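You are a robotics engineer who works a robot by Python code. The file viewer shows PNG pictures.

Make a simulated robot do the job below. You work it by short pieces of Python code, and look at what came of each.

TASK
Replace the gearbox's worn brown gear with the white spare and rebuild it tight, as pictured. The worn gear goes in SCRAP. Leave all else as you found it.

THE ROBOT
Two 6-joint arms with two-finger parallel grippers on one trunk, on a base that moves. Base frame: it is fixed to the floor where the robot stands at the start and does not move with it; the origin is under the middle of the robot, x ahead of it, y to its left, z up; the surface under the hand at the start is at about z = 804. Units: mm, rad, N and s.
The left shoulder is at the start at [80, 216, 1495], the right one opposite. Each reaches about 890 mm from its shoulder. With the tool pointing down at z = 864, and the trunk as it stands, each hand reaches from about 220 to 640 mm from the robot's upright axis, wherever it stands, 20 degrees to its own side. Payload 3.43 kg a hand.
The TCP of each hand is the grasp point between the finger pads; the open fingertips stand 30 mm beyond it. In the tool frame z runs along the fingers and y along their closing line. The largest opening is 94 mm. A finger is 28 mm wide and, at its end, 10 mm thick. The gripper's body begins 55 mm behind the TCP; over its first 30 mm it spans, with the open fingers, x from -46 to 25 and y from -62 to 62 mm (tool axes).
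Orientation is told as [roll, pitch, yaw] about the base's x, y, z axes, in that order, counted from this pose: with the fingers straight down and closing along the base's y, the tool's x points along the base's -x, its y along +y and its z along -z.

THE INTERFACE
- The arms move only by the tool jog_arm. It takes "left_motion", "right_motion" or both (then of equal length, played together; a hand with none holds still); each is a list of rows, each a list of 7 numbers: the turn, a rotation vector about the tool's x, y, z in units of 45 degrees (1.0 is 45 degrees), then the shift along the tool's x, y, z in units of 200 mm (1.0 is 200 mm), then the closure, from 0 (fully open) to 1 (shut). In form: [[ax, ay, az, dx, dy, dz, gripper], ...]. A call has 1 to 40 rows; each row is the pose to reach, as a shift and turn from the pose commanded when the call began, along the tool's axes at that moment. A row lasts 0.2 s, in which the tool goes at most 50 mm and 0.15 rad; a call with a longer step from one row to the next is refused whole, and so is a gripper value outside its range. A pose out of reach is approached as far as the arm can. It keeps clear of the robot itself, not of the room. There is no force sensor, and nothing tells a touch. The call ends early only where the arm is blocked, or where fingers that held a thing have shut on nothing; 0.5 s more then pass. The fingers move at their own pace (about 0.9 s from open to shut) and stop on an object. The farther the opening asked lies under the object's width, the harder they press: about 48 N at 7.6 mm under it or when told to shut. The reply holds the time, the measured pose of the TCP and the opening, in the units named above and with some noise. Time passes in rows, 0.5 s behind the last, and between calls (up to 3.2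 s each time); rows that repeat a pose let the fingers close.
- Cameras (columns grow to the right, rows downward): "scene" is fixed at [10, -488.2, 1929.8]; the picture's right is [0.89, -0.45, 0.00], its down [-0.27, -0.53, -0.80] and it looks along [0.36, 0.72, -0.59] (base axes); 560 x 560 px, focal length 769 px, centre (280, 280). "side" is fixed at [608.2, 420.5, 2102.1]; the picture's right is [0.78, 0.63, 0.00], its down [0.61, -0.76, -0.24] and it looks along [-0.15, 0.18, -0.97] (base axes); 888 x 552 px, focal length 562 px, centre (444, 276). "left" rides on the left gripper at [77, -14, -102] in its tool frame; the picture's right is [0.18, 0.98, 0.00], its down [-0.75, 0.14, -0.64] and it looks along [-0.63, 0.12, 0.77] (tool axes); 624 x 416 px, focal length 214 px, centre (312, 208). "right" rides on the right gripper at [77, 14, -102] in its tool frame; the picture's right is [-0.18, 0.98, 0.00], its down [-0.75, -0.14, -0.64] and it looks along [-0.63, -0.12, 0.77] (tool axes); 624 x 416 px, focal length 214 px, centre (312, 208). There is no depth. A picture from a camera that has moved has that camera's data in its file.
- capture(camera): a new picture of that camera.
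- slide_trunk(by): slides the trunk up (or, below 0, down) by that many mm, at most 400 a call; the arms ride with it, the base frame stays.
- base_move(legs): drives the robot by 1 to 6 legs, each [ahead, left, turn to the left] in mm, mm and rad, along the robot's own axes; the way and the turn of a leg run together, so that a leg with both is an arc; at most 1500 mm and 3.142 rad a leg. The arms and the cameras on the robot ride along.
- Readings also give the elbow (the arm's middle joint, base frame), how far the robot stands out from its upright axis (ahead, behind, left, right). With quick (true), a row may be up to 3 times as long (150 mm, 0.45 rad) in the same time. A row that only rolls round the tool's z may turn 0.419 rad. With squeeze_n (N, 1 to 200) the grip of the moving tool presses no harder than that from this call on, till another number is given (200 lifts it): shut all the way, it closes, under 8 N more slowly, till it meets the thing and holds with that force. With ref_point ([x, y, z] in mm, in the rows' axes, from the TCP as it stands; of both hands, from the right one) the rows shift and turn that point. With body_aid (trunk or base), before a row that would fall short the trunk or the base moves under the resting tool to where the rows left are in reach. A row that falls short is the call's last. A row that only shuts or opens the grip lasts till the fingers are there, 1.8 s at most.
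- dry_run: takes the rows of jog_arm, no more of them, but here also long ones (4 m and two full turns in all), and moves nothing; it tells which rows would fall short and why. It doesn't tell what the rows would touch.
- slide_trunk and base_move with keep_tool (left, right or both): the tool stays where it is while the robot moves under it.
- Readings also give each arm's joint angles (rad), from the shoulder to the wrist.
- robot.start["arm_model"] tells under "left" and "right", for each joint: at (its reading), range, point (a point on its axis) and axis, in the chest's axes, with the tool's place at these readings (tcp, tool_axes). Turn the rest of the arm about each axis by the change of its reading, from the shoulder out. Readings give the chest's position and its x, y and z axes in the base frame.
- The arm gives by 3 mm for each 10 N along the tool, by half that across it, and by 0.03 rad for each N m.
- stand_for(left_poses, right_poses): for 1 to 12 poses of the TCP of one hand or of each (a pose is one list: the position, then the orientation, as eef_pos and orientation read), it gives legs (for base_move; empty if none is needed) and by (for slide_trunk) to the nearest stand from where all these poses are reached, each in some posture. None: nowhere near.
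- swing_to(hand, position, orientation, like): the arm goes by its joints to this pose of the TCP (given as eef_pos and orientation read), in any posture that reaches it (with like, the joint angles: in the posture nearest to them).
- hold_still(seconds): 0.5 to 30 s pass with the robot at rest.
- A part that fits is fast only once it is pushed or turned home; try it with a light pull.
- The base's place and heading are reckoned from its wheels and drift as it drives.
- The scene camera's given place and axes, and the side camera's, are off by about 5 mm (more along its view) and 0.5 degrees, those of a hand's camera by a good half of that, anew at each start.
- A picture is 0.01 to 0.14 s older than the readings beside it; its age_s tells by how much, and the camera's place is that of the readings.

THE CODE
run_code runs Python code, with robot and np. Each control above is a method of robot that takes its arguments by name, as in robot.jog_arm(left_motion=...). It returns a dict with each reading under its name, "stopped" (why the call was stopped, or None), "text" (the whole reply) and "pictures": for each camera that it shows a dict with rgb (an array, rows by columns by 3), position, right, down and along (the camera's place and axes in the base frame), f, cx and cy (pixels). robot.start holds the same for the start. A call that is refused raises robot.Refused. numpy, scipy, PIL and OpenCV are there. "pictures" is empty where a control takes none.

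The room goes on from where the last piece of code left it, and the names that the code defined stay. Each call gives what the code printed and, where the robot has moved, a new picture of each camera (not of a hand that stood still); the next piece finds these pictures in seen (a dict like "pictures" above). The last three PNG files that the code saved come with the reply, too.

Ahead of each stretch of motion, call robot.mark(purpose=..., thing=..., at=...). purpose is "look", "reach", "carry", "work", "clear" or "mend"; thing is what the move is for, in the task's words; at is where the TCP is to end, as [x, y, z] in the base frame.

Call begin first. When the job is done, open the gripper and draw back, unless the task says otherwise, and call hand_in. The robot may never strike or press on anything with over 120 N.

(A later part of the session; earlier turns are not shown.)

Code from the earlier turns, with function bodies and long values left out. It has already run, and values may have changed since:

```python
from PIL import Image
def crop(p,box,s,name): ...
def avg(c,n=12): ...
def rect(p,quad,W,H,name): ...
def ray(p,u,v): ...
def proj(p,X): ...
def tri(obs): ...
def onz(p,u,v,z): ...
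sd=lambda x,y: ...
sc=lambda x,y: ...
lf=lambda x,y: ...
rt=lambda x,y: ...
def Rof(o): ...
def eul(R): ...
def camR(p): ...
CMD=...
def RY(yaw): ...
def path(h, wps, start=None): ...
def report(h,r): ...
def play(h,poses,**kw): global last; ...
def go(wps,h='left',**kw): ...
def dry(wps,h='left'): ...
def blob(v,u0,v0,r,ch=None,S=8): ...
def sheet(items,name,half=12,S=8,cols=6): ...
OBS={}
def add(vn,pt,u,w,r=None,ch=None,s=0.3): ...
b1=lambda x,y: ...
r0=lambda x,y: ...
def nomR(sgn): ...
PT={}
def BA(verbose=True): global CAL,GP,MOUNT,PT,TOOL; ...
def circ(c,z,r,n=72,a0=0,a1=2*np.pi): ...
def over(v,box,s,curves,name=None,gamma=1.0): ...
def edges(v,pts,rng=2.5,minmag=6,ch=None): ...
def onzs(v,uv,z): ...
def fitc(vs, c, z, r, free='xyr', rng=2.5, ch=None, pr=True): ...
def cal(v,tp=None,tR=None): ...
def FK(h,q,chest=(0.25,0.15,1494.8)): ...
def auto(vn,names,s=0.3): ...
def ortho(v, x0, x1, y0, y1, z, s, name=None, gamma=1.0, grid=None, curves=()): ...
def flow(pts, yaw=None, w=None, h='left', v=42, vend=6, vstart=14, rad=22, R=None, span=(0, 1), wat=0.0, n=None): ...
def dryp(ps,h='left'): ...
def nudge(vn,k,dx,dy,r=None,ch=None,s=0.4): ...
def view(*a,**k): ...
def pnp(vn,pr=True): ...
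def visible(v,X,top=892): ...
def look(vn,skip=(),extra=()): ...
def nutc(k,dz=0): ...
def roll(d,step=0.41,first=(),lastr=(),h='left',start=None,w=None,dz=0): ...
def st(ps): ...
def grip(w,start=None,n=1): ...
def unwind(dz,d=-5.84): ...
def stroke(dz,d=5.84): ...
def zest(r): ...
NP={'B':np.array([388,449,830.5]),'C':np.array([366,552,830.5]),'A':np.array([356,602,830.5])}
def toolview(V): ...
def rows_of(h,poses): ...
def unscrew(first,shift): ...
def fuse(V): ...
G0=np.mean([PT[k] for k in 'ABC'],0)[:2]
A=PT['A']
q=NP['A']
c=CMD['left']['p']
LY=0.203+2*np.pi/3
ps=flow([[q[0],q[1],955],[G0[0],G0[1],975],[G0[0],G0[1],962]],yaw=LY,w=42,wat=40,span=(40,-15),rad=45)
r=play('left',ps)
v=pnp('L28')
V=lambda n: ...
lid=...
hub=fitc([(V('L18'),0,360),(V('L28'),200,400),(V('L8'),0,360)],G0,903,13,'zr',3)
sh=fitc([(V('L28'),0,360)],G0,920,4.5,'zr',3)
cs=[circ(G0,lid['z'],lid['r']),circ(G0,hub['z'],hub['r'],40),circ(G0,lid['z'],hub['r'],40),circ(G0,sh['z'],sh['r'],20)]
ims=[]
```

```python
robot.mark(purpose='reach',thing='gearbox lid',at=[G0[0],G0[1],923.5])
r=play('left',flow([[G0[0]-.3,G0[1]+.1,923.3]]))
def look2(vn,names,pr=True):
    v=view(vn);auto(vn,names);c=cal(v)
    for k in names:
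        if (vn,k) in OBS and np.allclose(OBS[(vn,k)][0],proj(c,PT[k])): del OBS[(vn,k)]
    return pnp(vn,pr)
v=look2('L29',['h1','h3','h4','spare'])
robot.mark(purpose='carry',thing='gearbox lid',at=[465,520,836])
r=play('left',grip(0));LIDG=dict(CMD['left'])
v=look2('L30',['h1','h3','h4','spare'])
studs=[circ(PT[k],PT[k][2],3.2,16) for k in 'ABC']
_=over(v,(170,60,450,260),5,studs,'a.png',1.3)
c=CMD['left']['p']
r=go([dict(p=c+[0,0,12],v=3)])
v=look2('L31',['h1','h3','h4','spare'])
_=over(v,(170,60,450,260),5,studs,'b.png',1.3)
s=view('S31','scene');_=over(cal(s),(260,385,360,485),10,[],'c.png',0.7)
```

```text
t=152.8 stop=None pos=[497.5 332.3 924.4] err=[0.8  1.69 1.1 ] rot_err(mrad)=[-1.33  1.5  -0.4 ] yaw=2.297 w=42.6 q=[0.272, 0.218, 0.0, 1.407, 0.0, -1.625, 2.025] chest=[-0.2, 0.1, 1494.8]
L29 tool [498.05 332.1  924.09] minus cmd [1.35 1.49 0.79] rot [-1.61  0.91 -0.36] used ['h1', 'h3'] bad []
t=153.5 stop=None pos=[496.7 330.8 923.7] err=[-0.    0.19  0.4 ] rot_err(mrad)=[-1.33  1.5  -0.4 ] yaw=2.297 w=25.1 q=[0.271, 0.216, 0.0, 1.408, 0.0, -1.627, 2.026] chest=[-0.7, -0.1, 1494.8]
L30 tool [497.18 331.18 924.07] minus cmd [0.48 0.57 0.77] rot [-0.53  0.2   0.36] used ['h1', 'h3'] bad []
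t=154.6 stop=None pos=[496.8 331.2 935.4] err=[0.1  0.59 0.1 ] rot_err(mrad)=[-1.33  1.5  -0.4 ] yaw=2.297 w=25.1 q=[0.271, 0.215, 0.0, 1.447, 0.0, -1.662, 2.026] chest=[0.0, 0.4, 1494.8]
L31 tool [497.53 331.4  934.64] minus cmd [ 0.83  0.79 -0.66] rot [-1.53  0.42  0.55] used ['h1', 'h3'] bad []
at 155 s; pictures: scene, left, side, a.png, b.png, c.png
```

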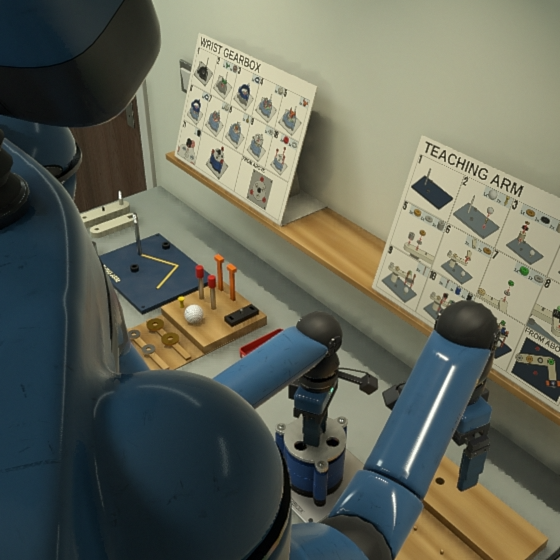

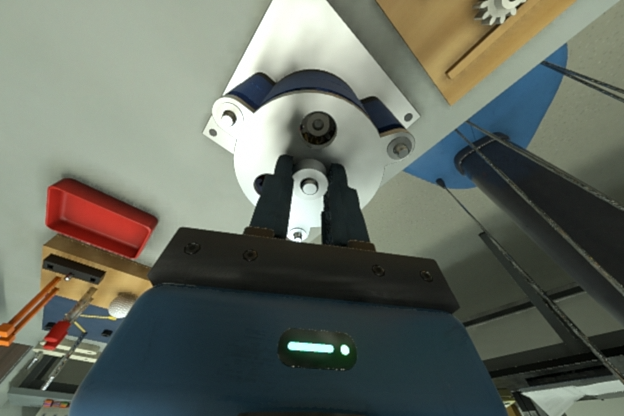

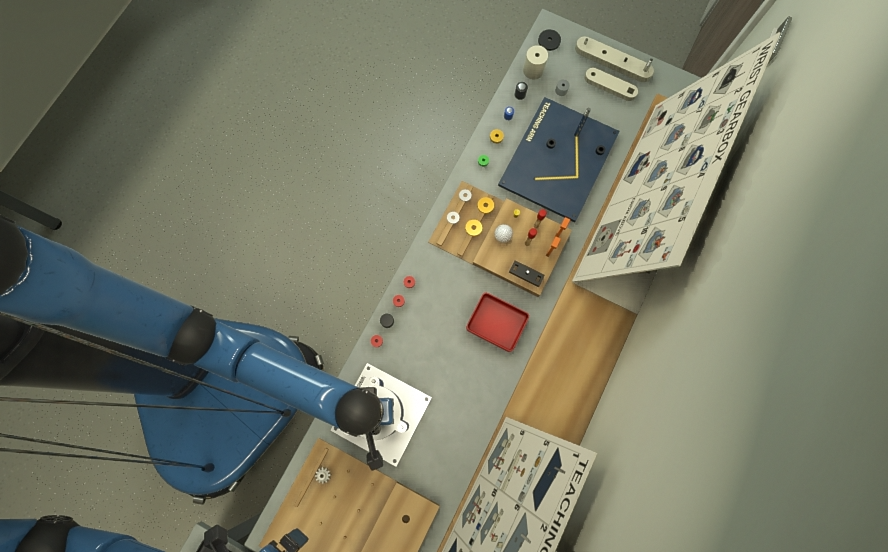

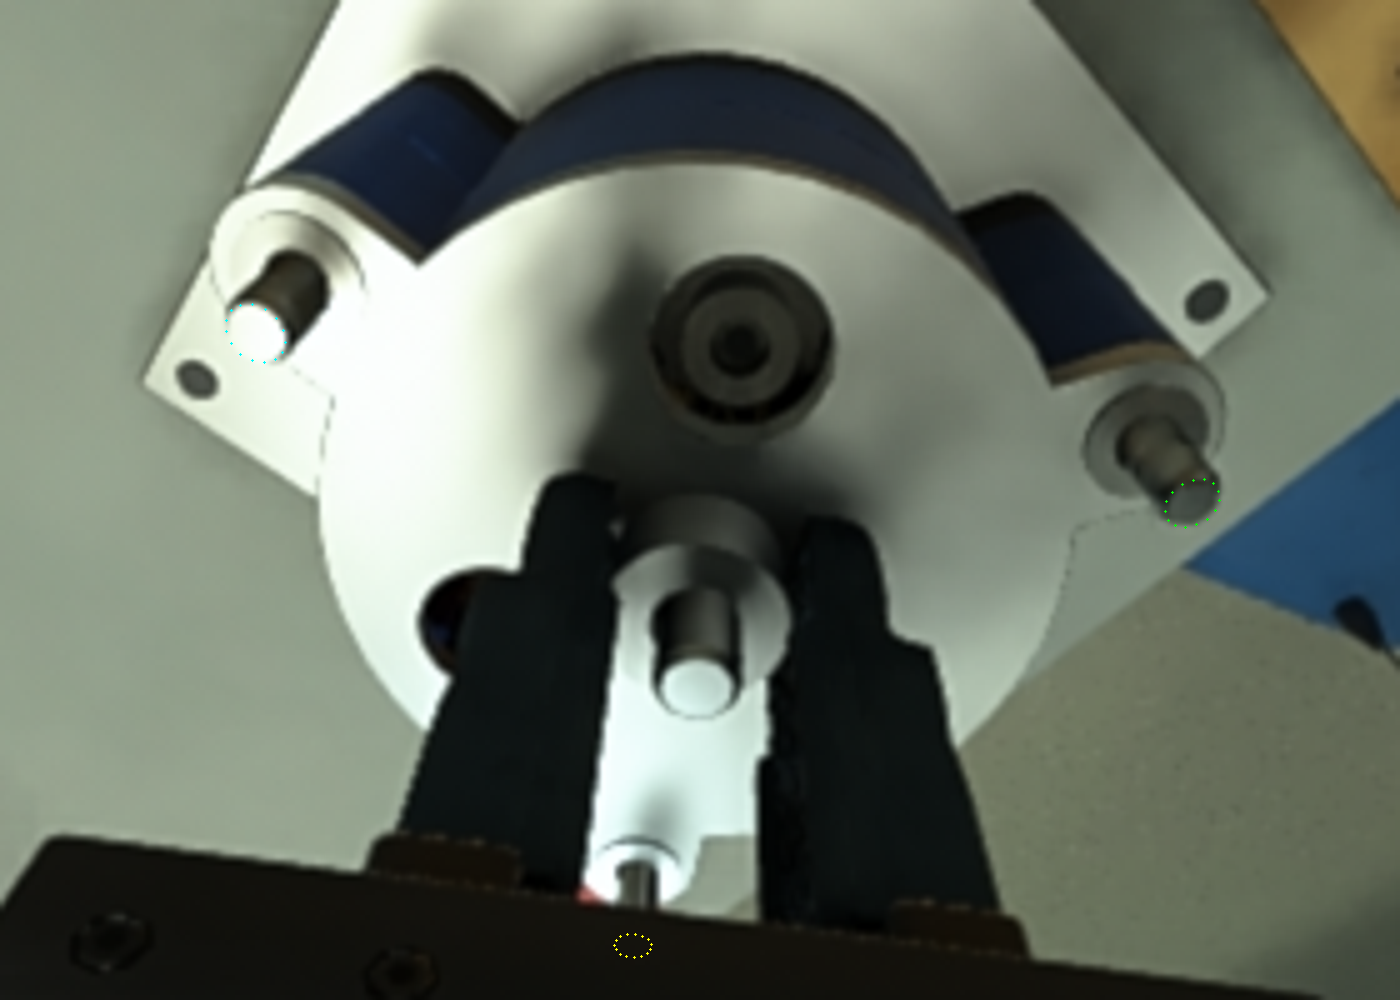

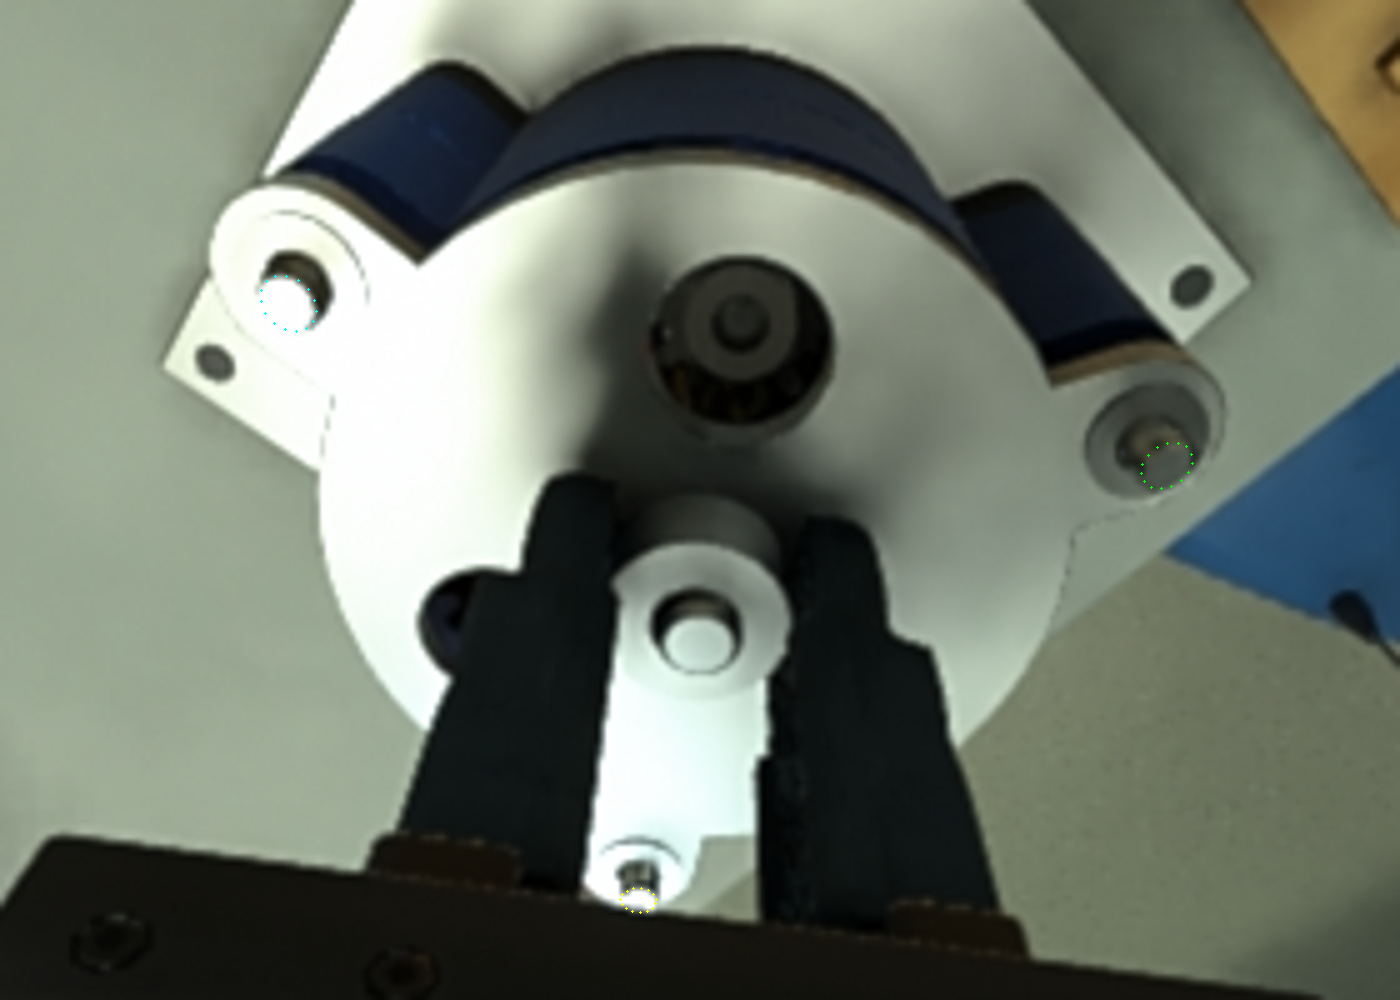

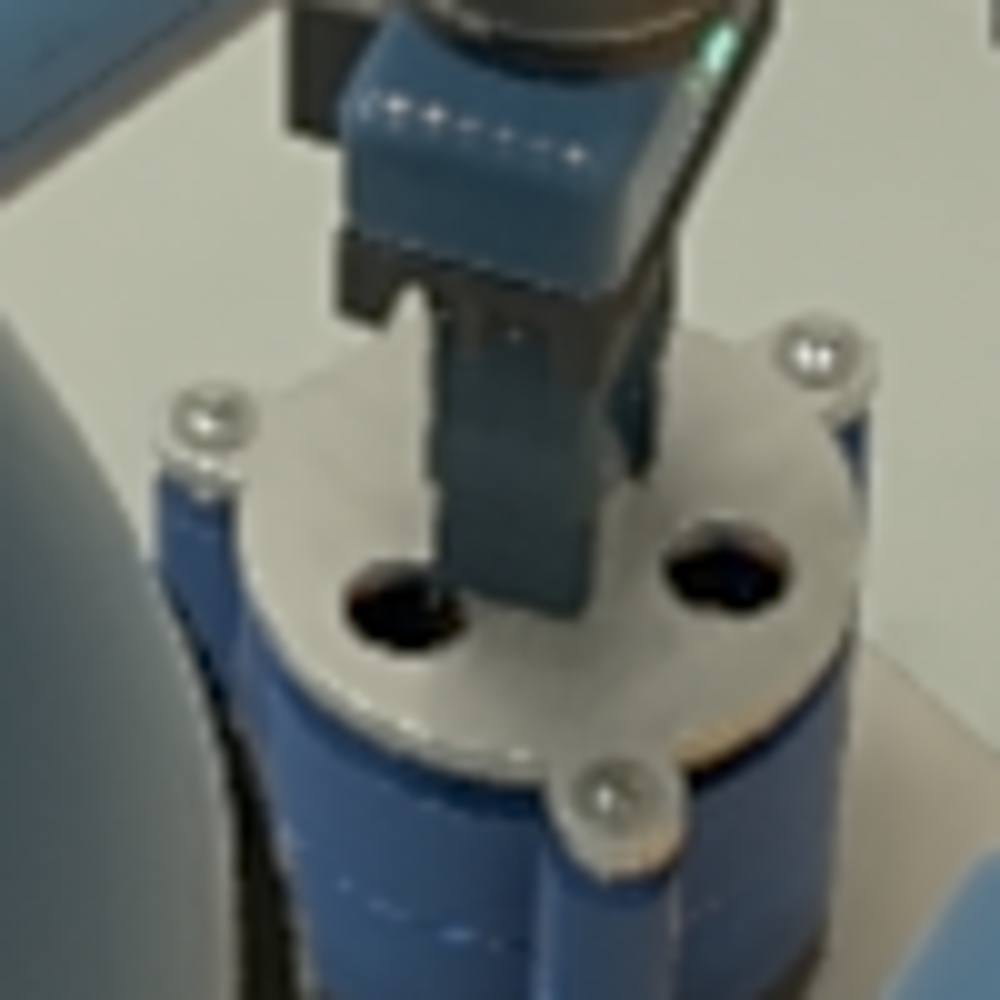

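```python
c=LIDG['p']
r=go([dict(p=c+[0,0,27],v=4),dict(p=c+[0,0,45],v=6)])
v=look2('L32',['h1','h3','h4','spare'])
_=over(v,(170,60,450,260),5,studs,'b.png',1.3)
s=view('S32','scene');_=over(cal(s),(260,385,360,485),10,[],'c.png',0.7)
```

```text
t=156.3 stop=None pos=[496.  330.8 967.1] err=[-0.7   0.19 -1.2 ] rot_err(mrad)=[-1.33  1.5  -0.4 ] yaw=2.297 w=25.1 q=[0.269, 0.215, 0.0, 1.548, 0.0, -1.765, 2.03] chest=[0.0, 0.3, 1494.8]
L32 tool [496.86 330.36 967.11] minus cmd [ 0.15 -0.25 -1.19] rot [-1.1   1.6  -0.21] used ['h1', 'h3'] bad []
at 156 s; pictures: scene, left, side, b.png, c.png
```

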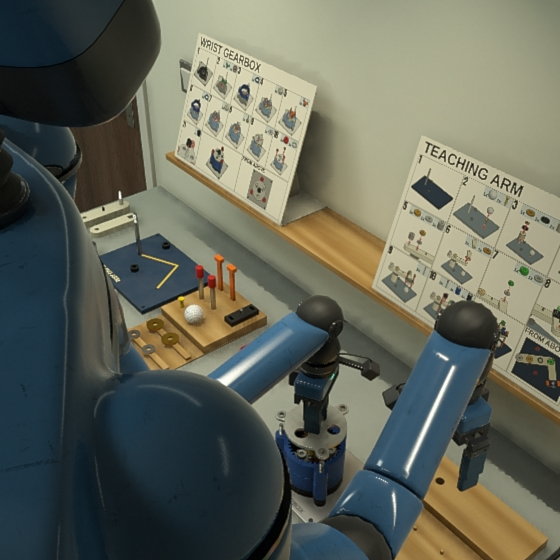

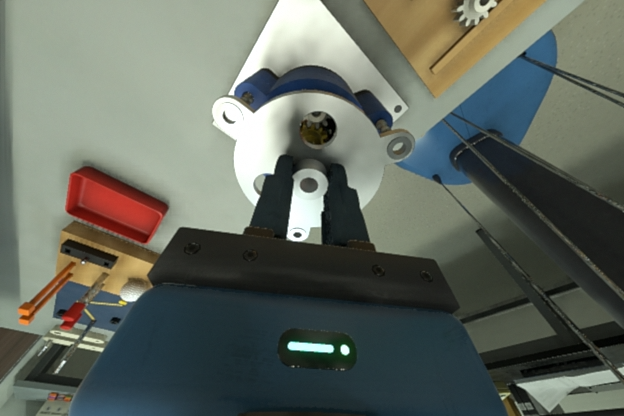

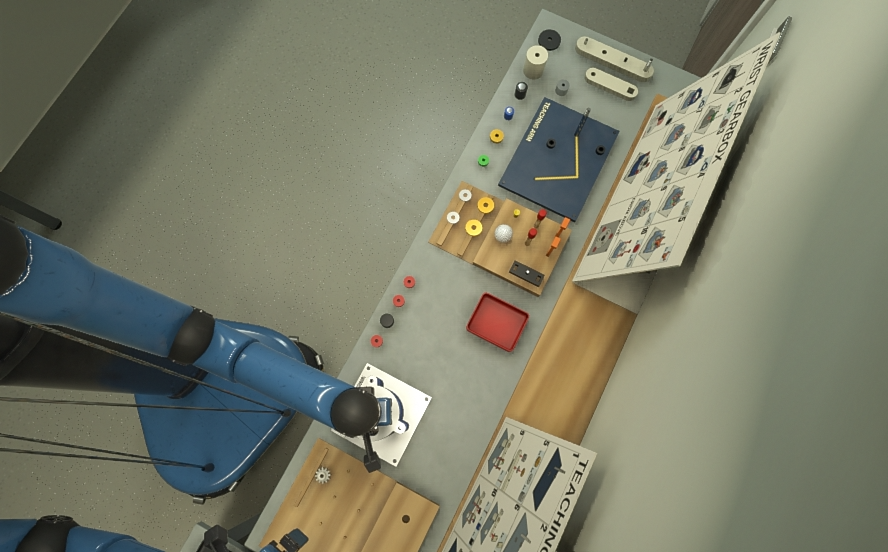

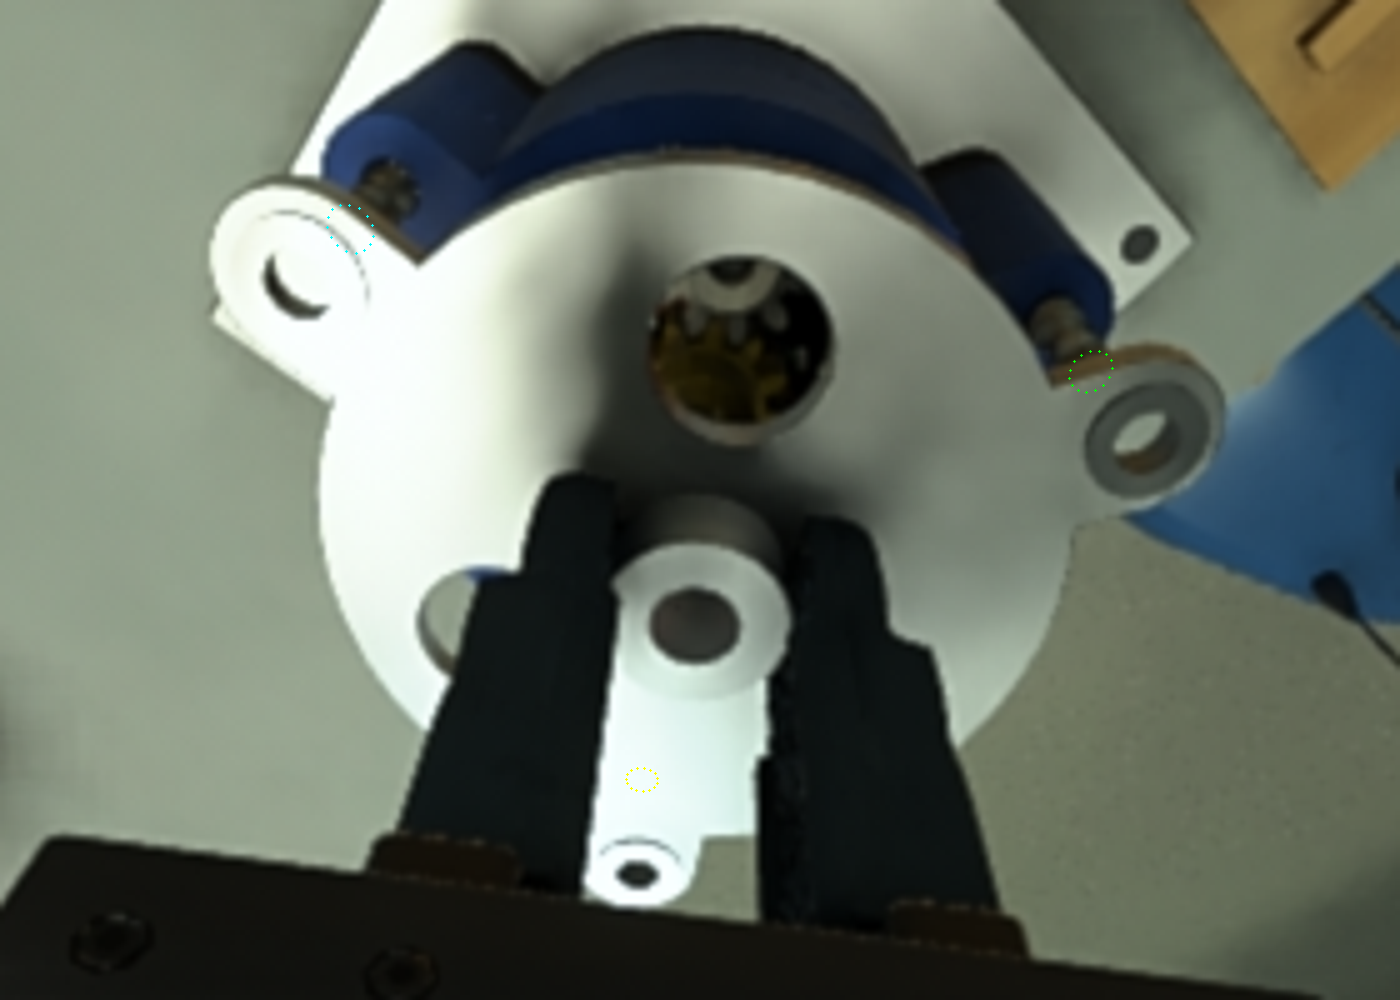

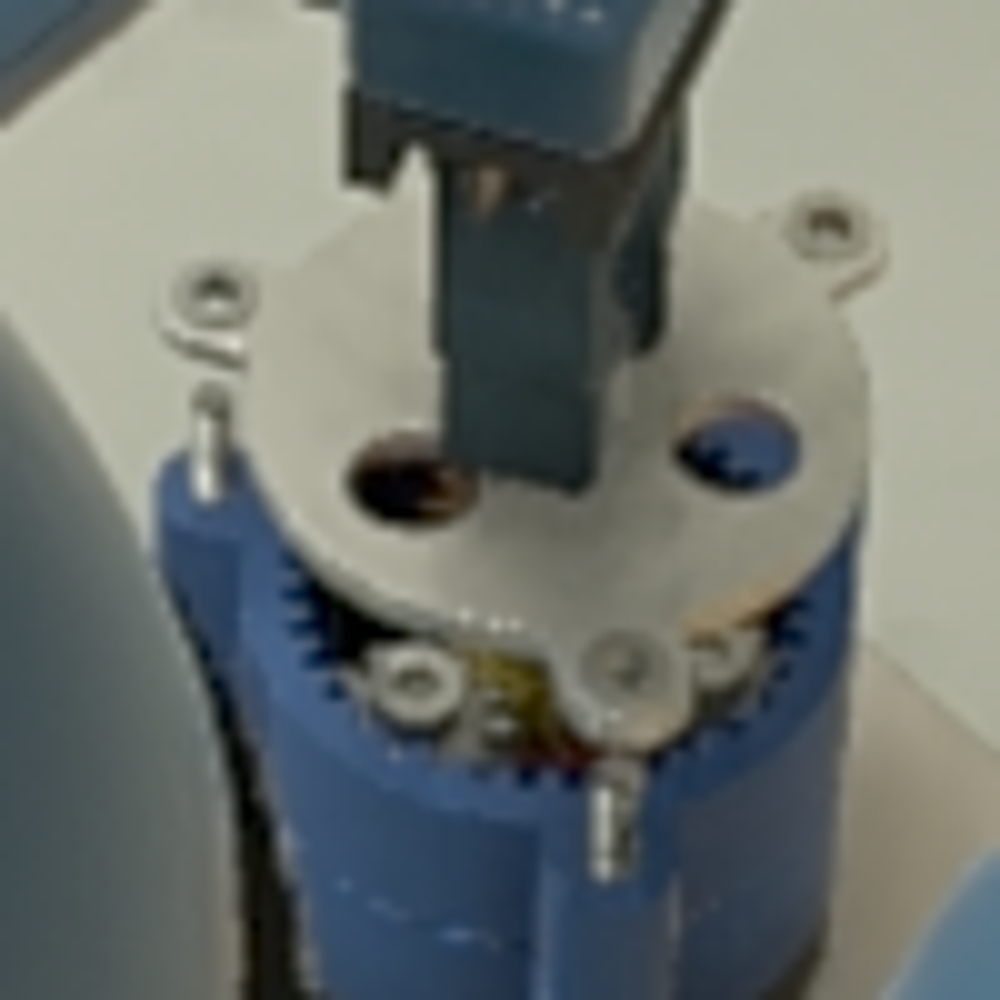

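```python
LP=np.array([468,514,837.])
ps=flow([[LP[0],LP[1],972],LP+[0,0,6]],rad=30,v=32,vstart=5,vend=4);ps+=path('left',[dict(p=LP,v=2)],st(ps));dryp(ps)
r=play('left',ps);print(zest(r))
v=look('L33',skip=['A','B','C'])
_=over(v,(170,60,450,260),5,[],'a.png',1.2)
s=view('S33','scene');_=over(cal(s),(260,385,360,485),10,[],'b.png',0.7)
s=view('T33','side');_=ortho(cal(s),420,580,250,410,872,6,'c.png',0.7)
```

```text
15 every row is in reach
t=159.6 stop=None pos=[467.6 514.3 836.4] err=[-0.4  0.3 -0.6] rot_err(mrad)=[ 0.   0.  -0.4] yaw=2.297 w=25.1 q=[0.654, 0.513, 0.0, 0.665, 0.0, -1.178, 1.642] chest=[-0.1, 0.4, 1494.8]
836.6878279183929
L33 tool [468.47 513.99 836.8 ] minus cmd [ 0.47 -0.01 -0.2 ] rot [ 0.16 -1.26  0.07] used ['h2'] bad []
at 160 s; pictures: scene, left, side, a.png, b.png, c.png
```

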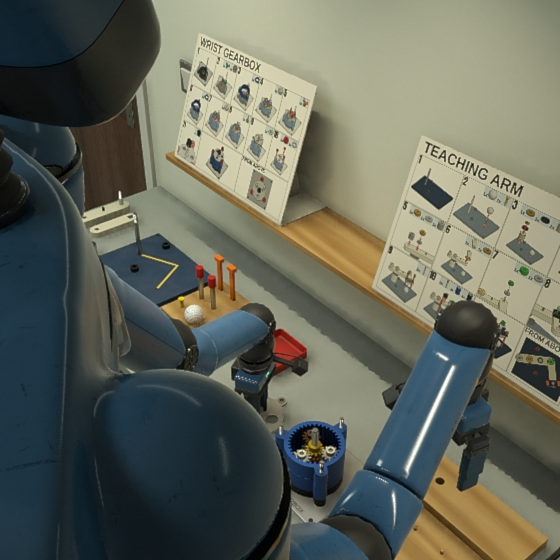

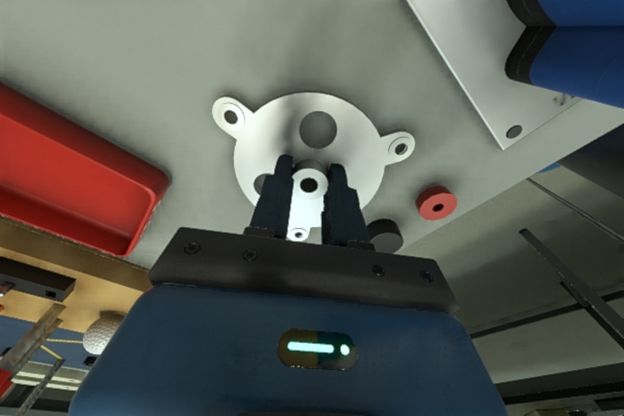

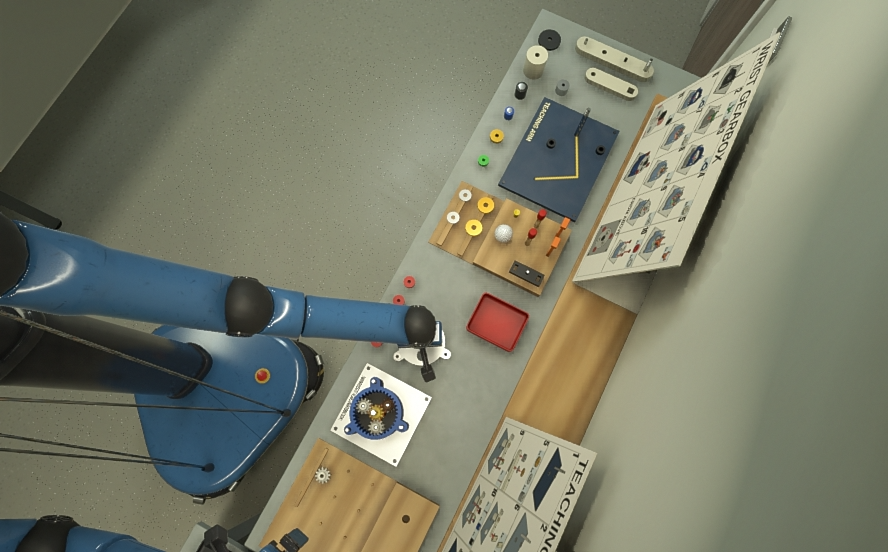

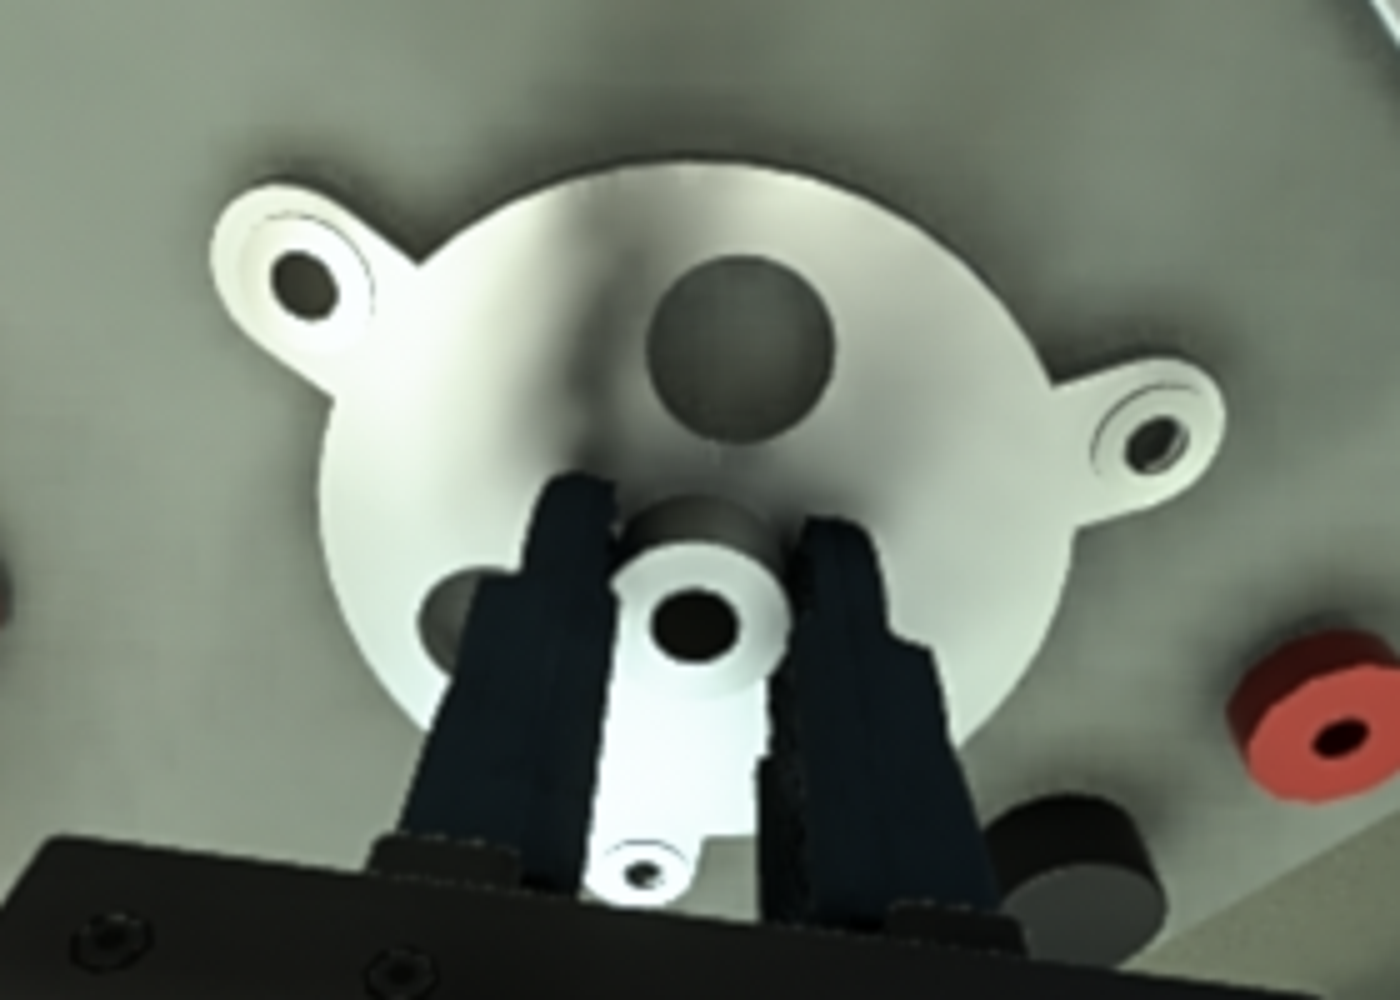

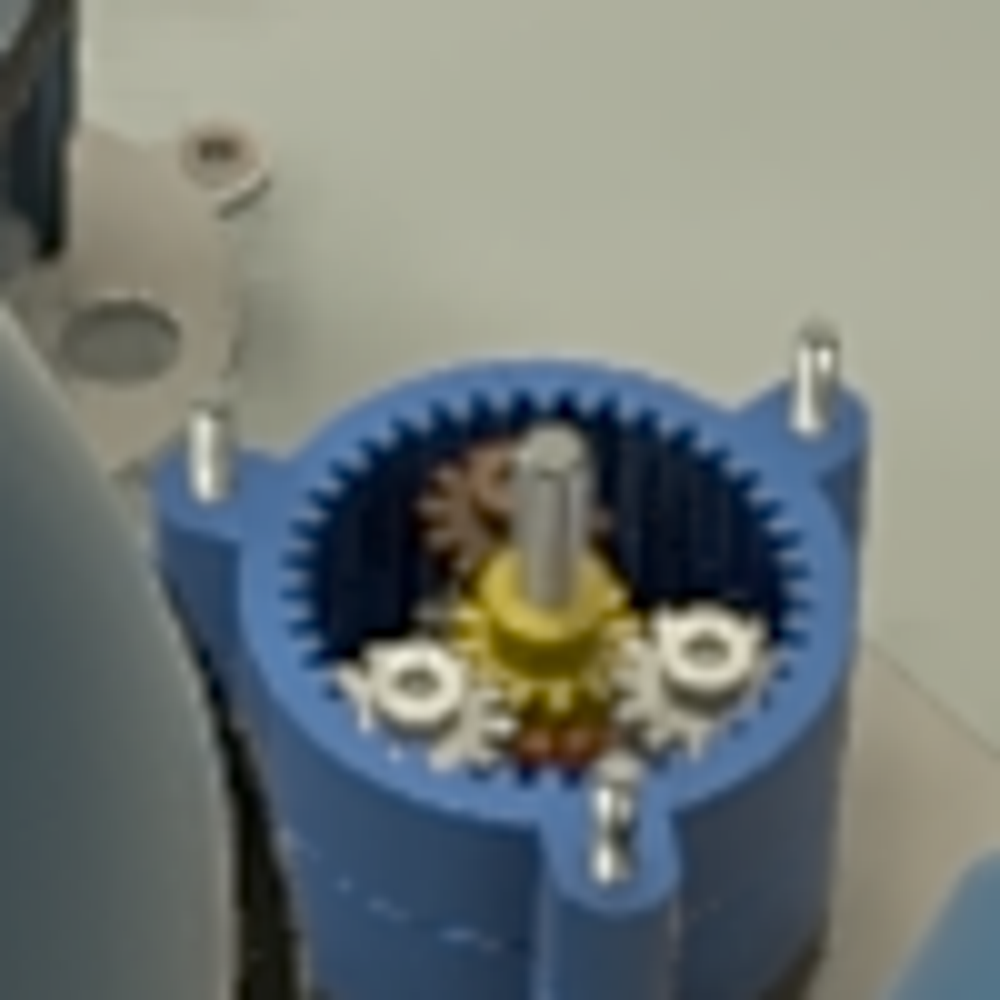

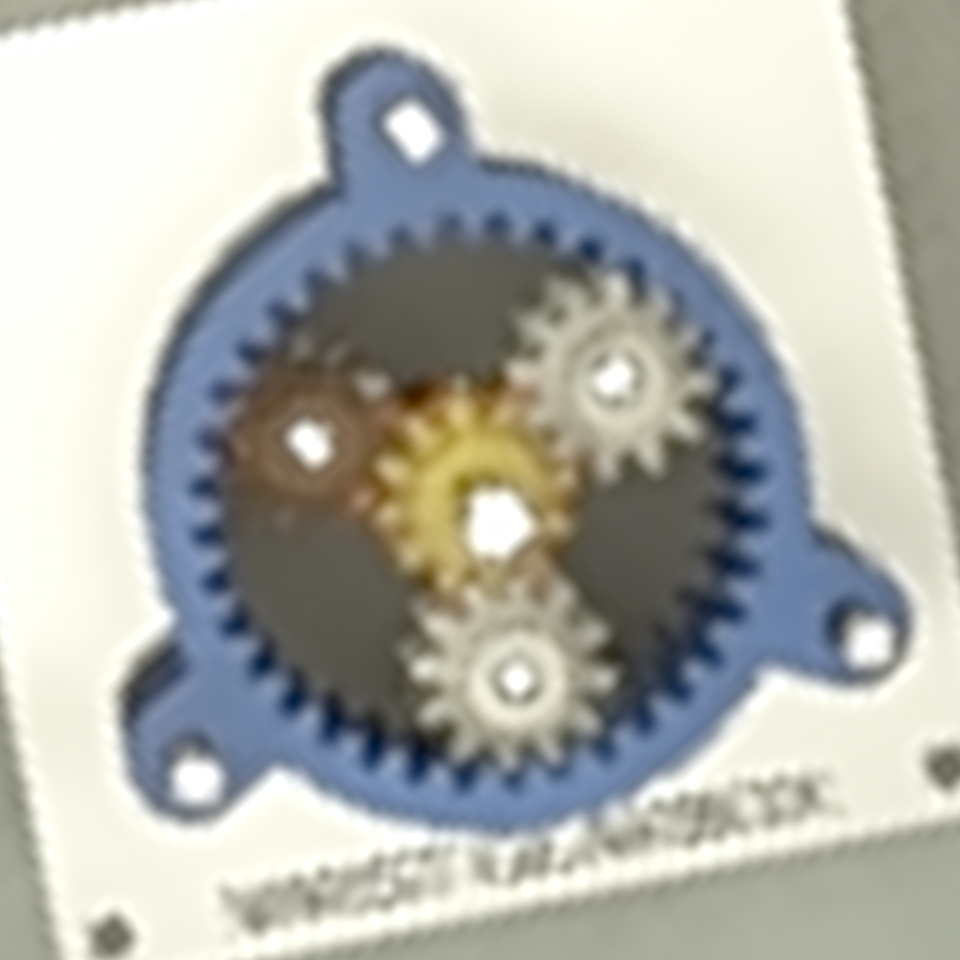

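```python
robot.mark(purpose='clear',thing='gearbox lid',at=list(LP))
LP[2]=836.2
r=go([dict(p=LP),dict(w=38)]);print(zest(r))
v=look('L34',skip=['A','B','C'])
_=over(v,(170,60,450,260),5,[],'a.png',1.2)
P3=PT['pin3'];GY=float(np.arctan2(*(P3[:2]-G0)[::-1]));er=np.array([np.cos(GY),np.sin(GY)]);et=np.array([-er[1],er[0]]);print(GY,np.linalg.norm(P3[:2]-G0))
g=G0+22*er
robot.mark(purpose='reach',thing='worn brown gear',at=[g[0],g[1],960])
ps=flow([[LP[0],LP[1],972],[g[0],g[1],972],[g[0],g[1],958]],yaw=GY,w=23,wat=50,span=(60,-8),rad=40);dryp(ps)
r=play('left',ps)
v=look2('L35',['h1','h2','h4','pin1','pin3','hole'])
_=over(v,(210,50,410,220),6.5,studs,'b.png',0.6)
_=ortho(v,440,555,272,388,873,10,'c.png',0.6)
```

```text
t=160.5 stop=None pos=[467.4 513.8 836. ] err=[-0.6 -0.2 -0.2] rot_err(mrad)=[-1.33  1.5  -0.4 ] yaw=2.297 w=38.2 q=[0.654, 0.513, 0.0, 0.661, 0.0, -1.176, 1.642] chest=[-0.3, 0.2, 1494.8]
836.0493249526194
L34 tool [468.47 513.7  836.19] minus cmd [ 0.47 -0.3  -0.01] rot [-0.66 -0.17  0.26] used ['h2'] bad []
1.2367344120519737 29.932185149980256
12 every row is in reach
t=163.3 stop=None pos=[503.4 350.  958.1] err=[-0.81 -1.29  0.1 ] rot_err(mrad)=[ 3.16 -0.04 -1.73] yaw=1.235 w=23.5 q=[0.305, 0.248, 0.0, 1.473, -0.003, -1.719, 0.93] chest=[-0.1, 0.4, 1494.8]
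L35 tool [503.82 349.66 958.18] minus cmd [-0.39 -1.63  0.18] rot [ 3.02 -0.11 -2.  ] used ['h2', 'h4', 'pin1', 'pin3'] bad []
at 163 s; pictures: scene, left, side, a.png, b.png, c.png
```

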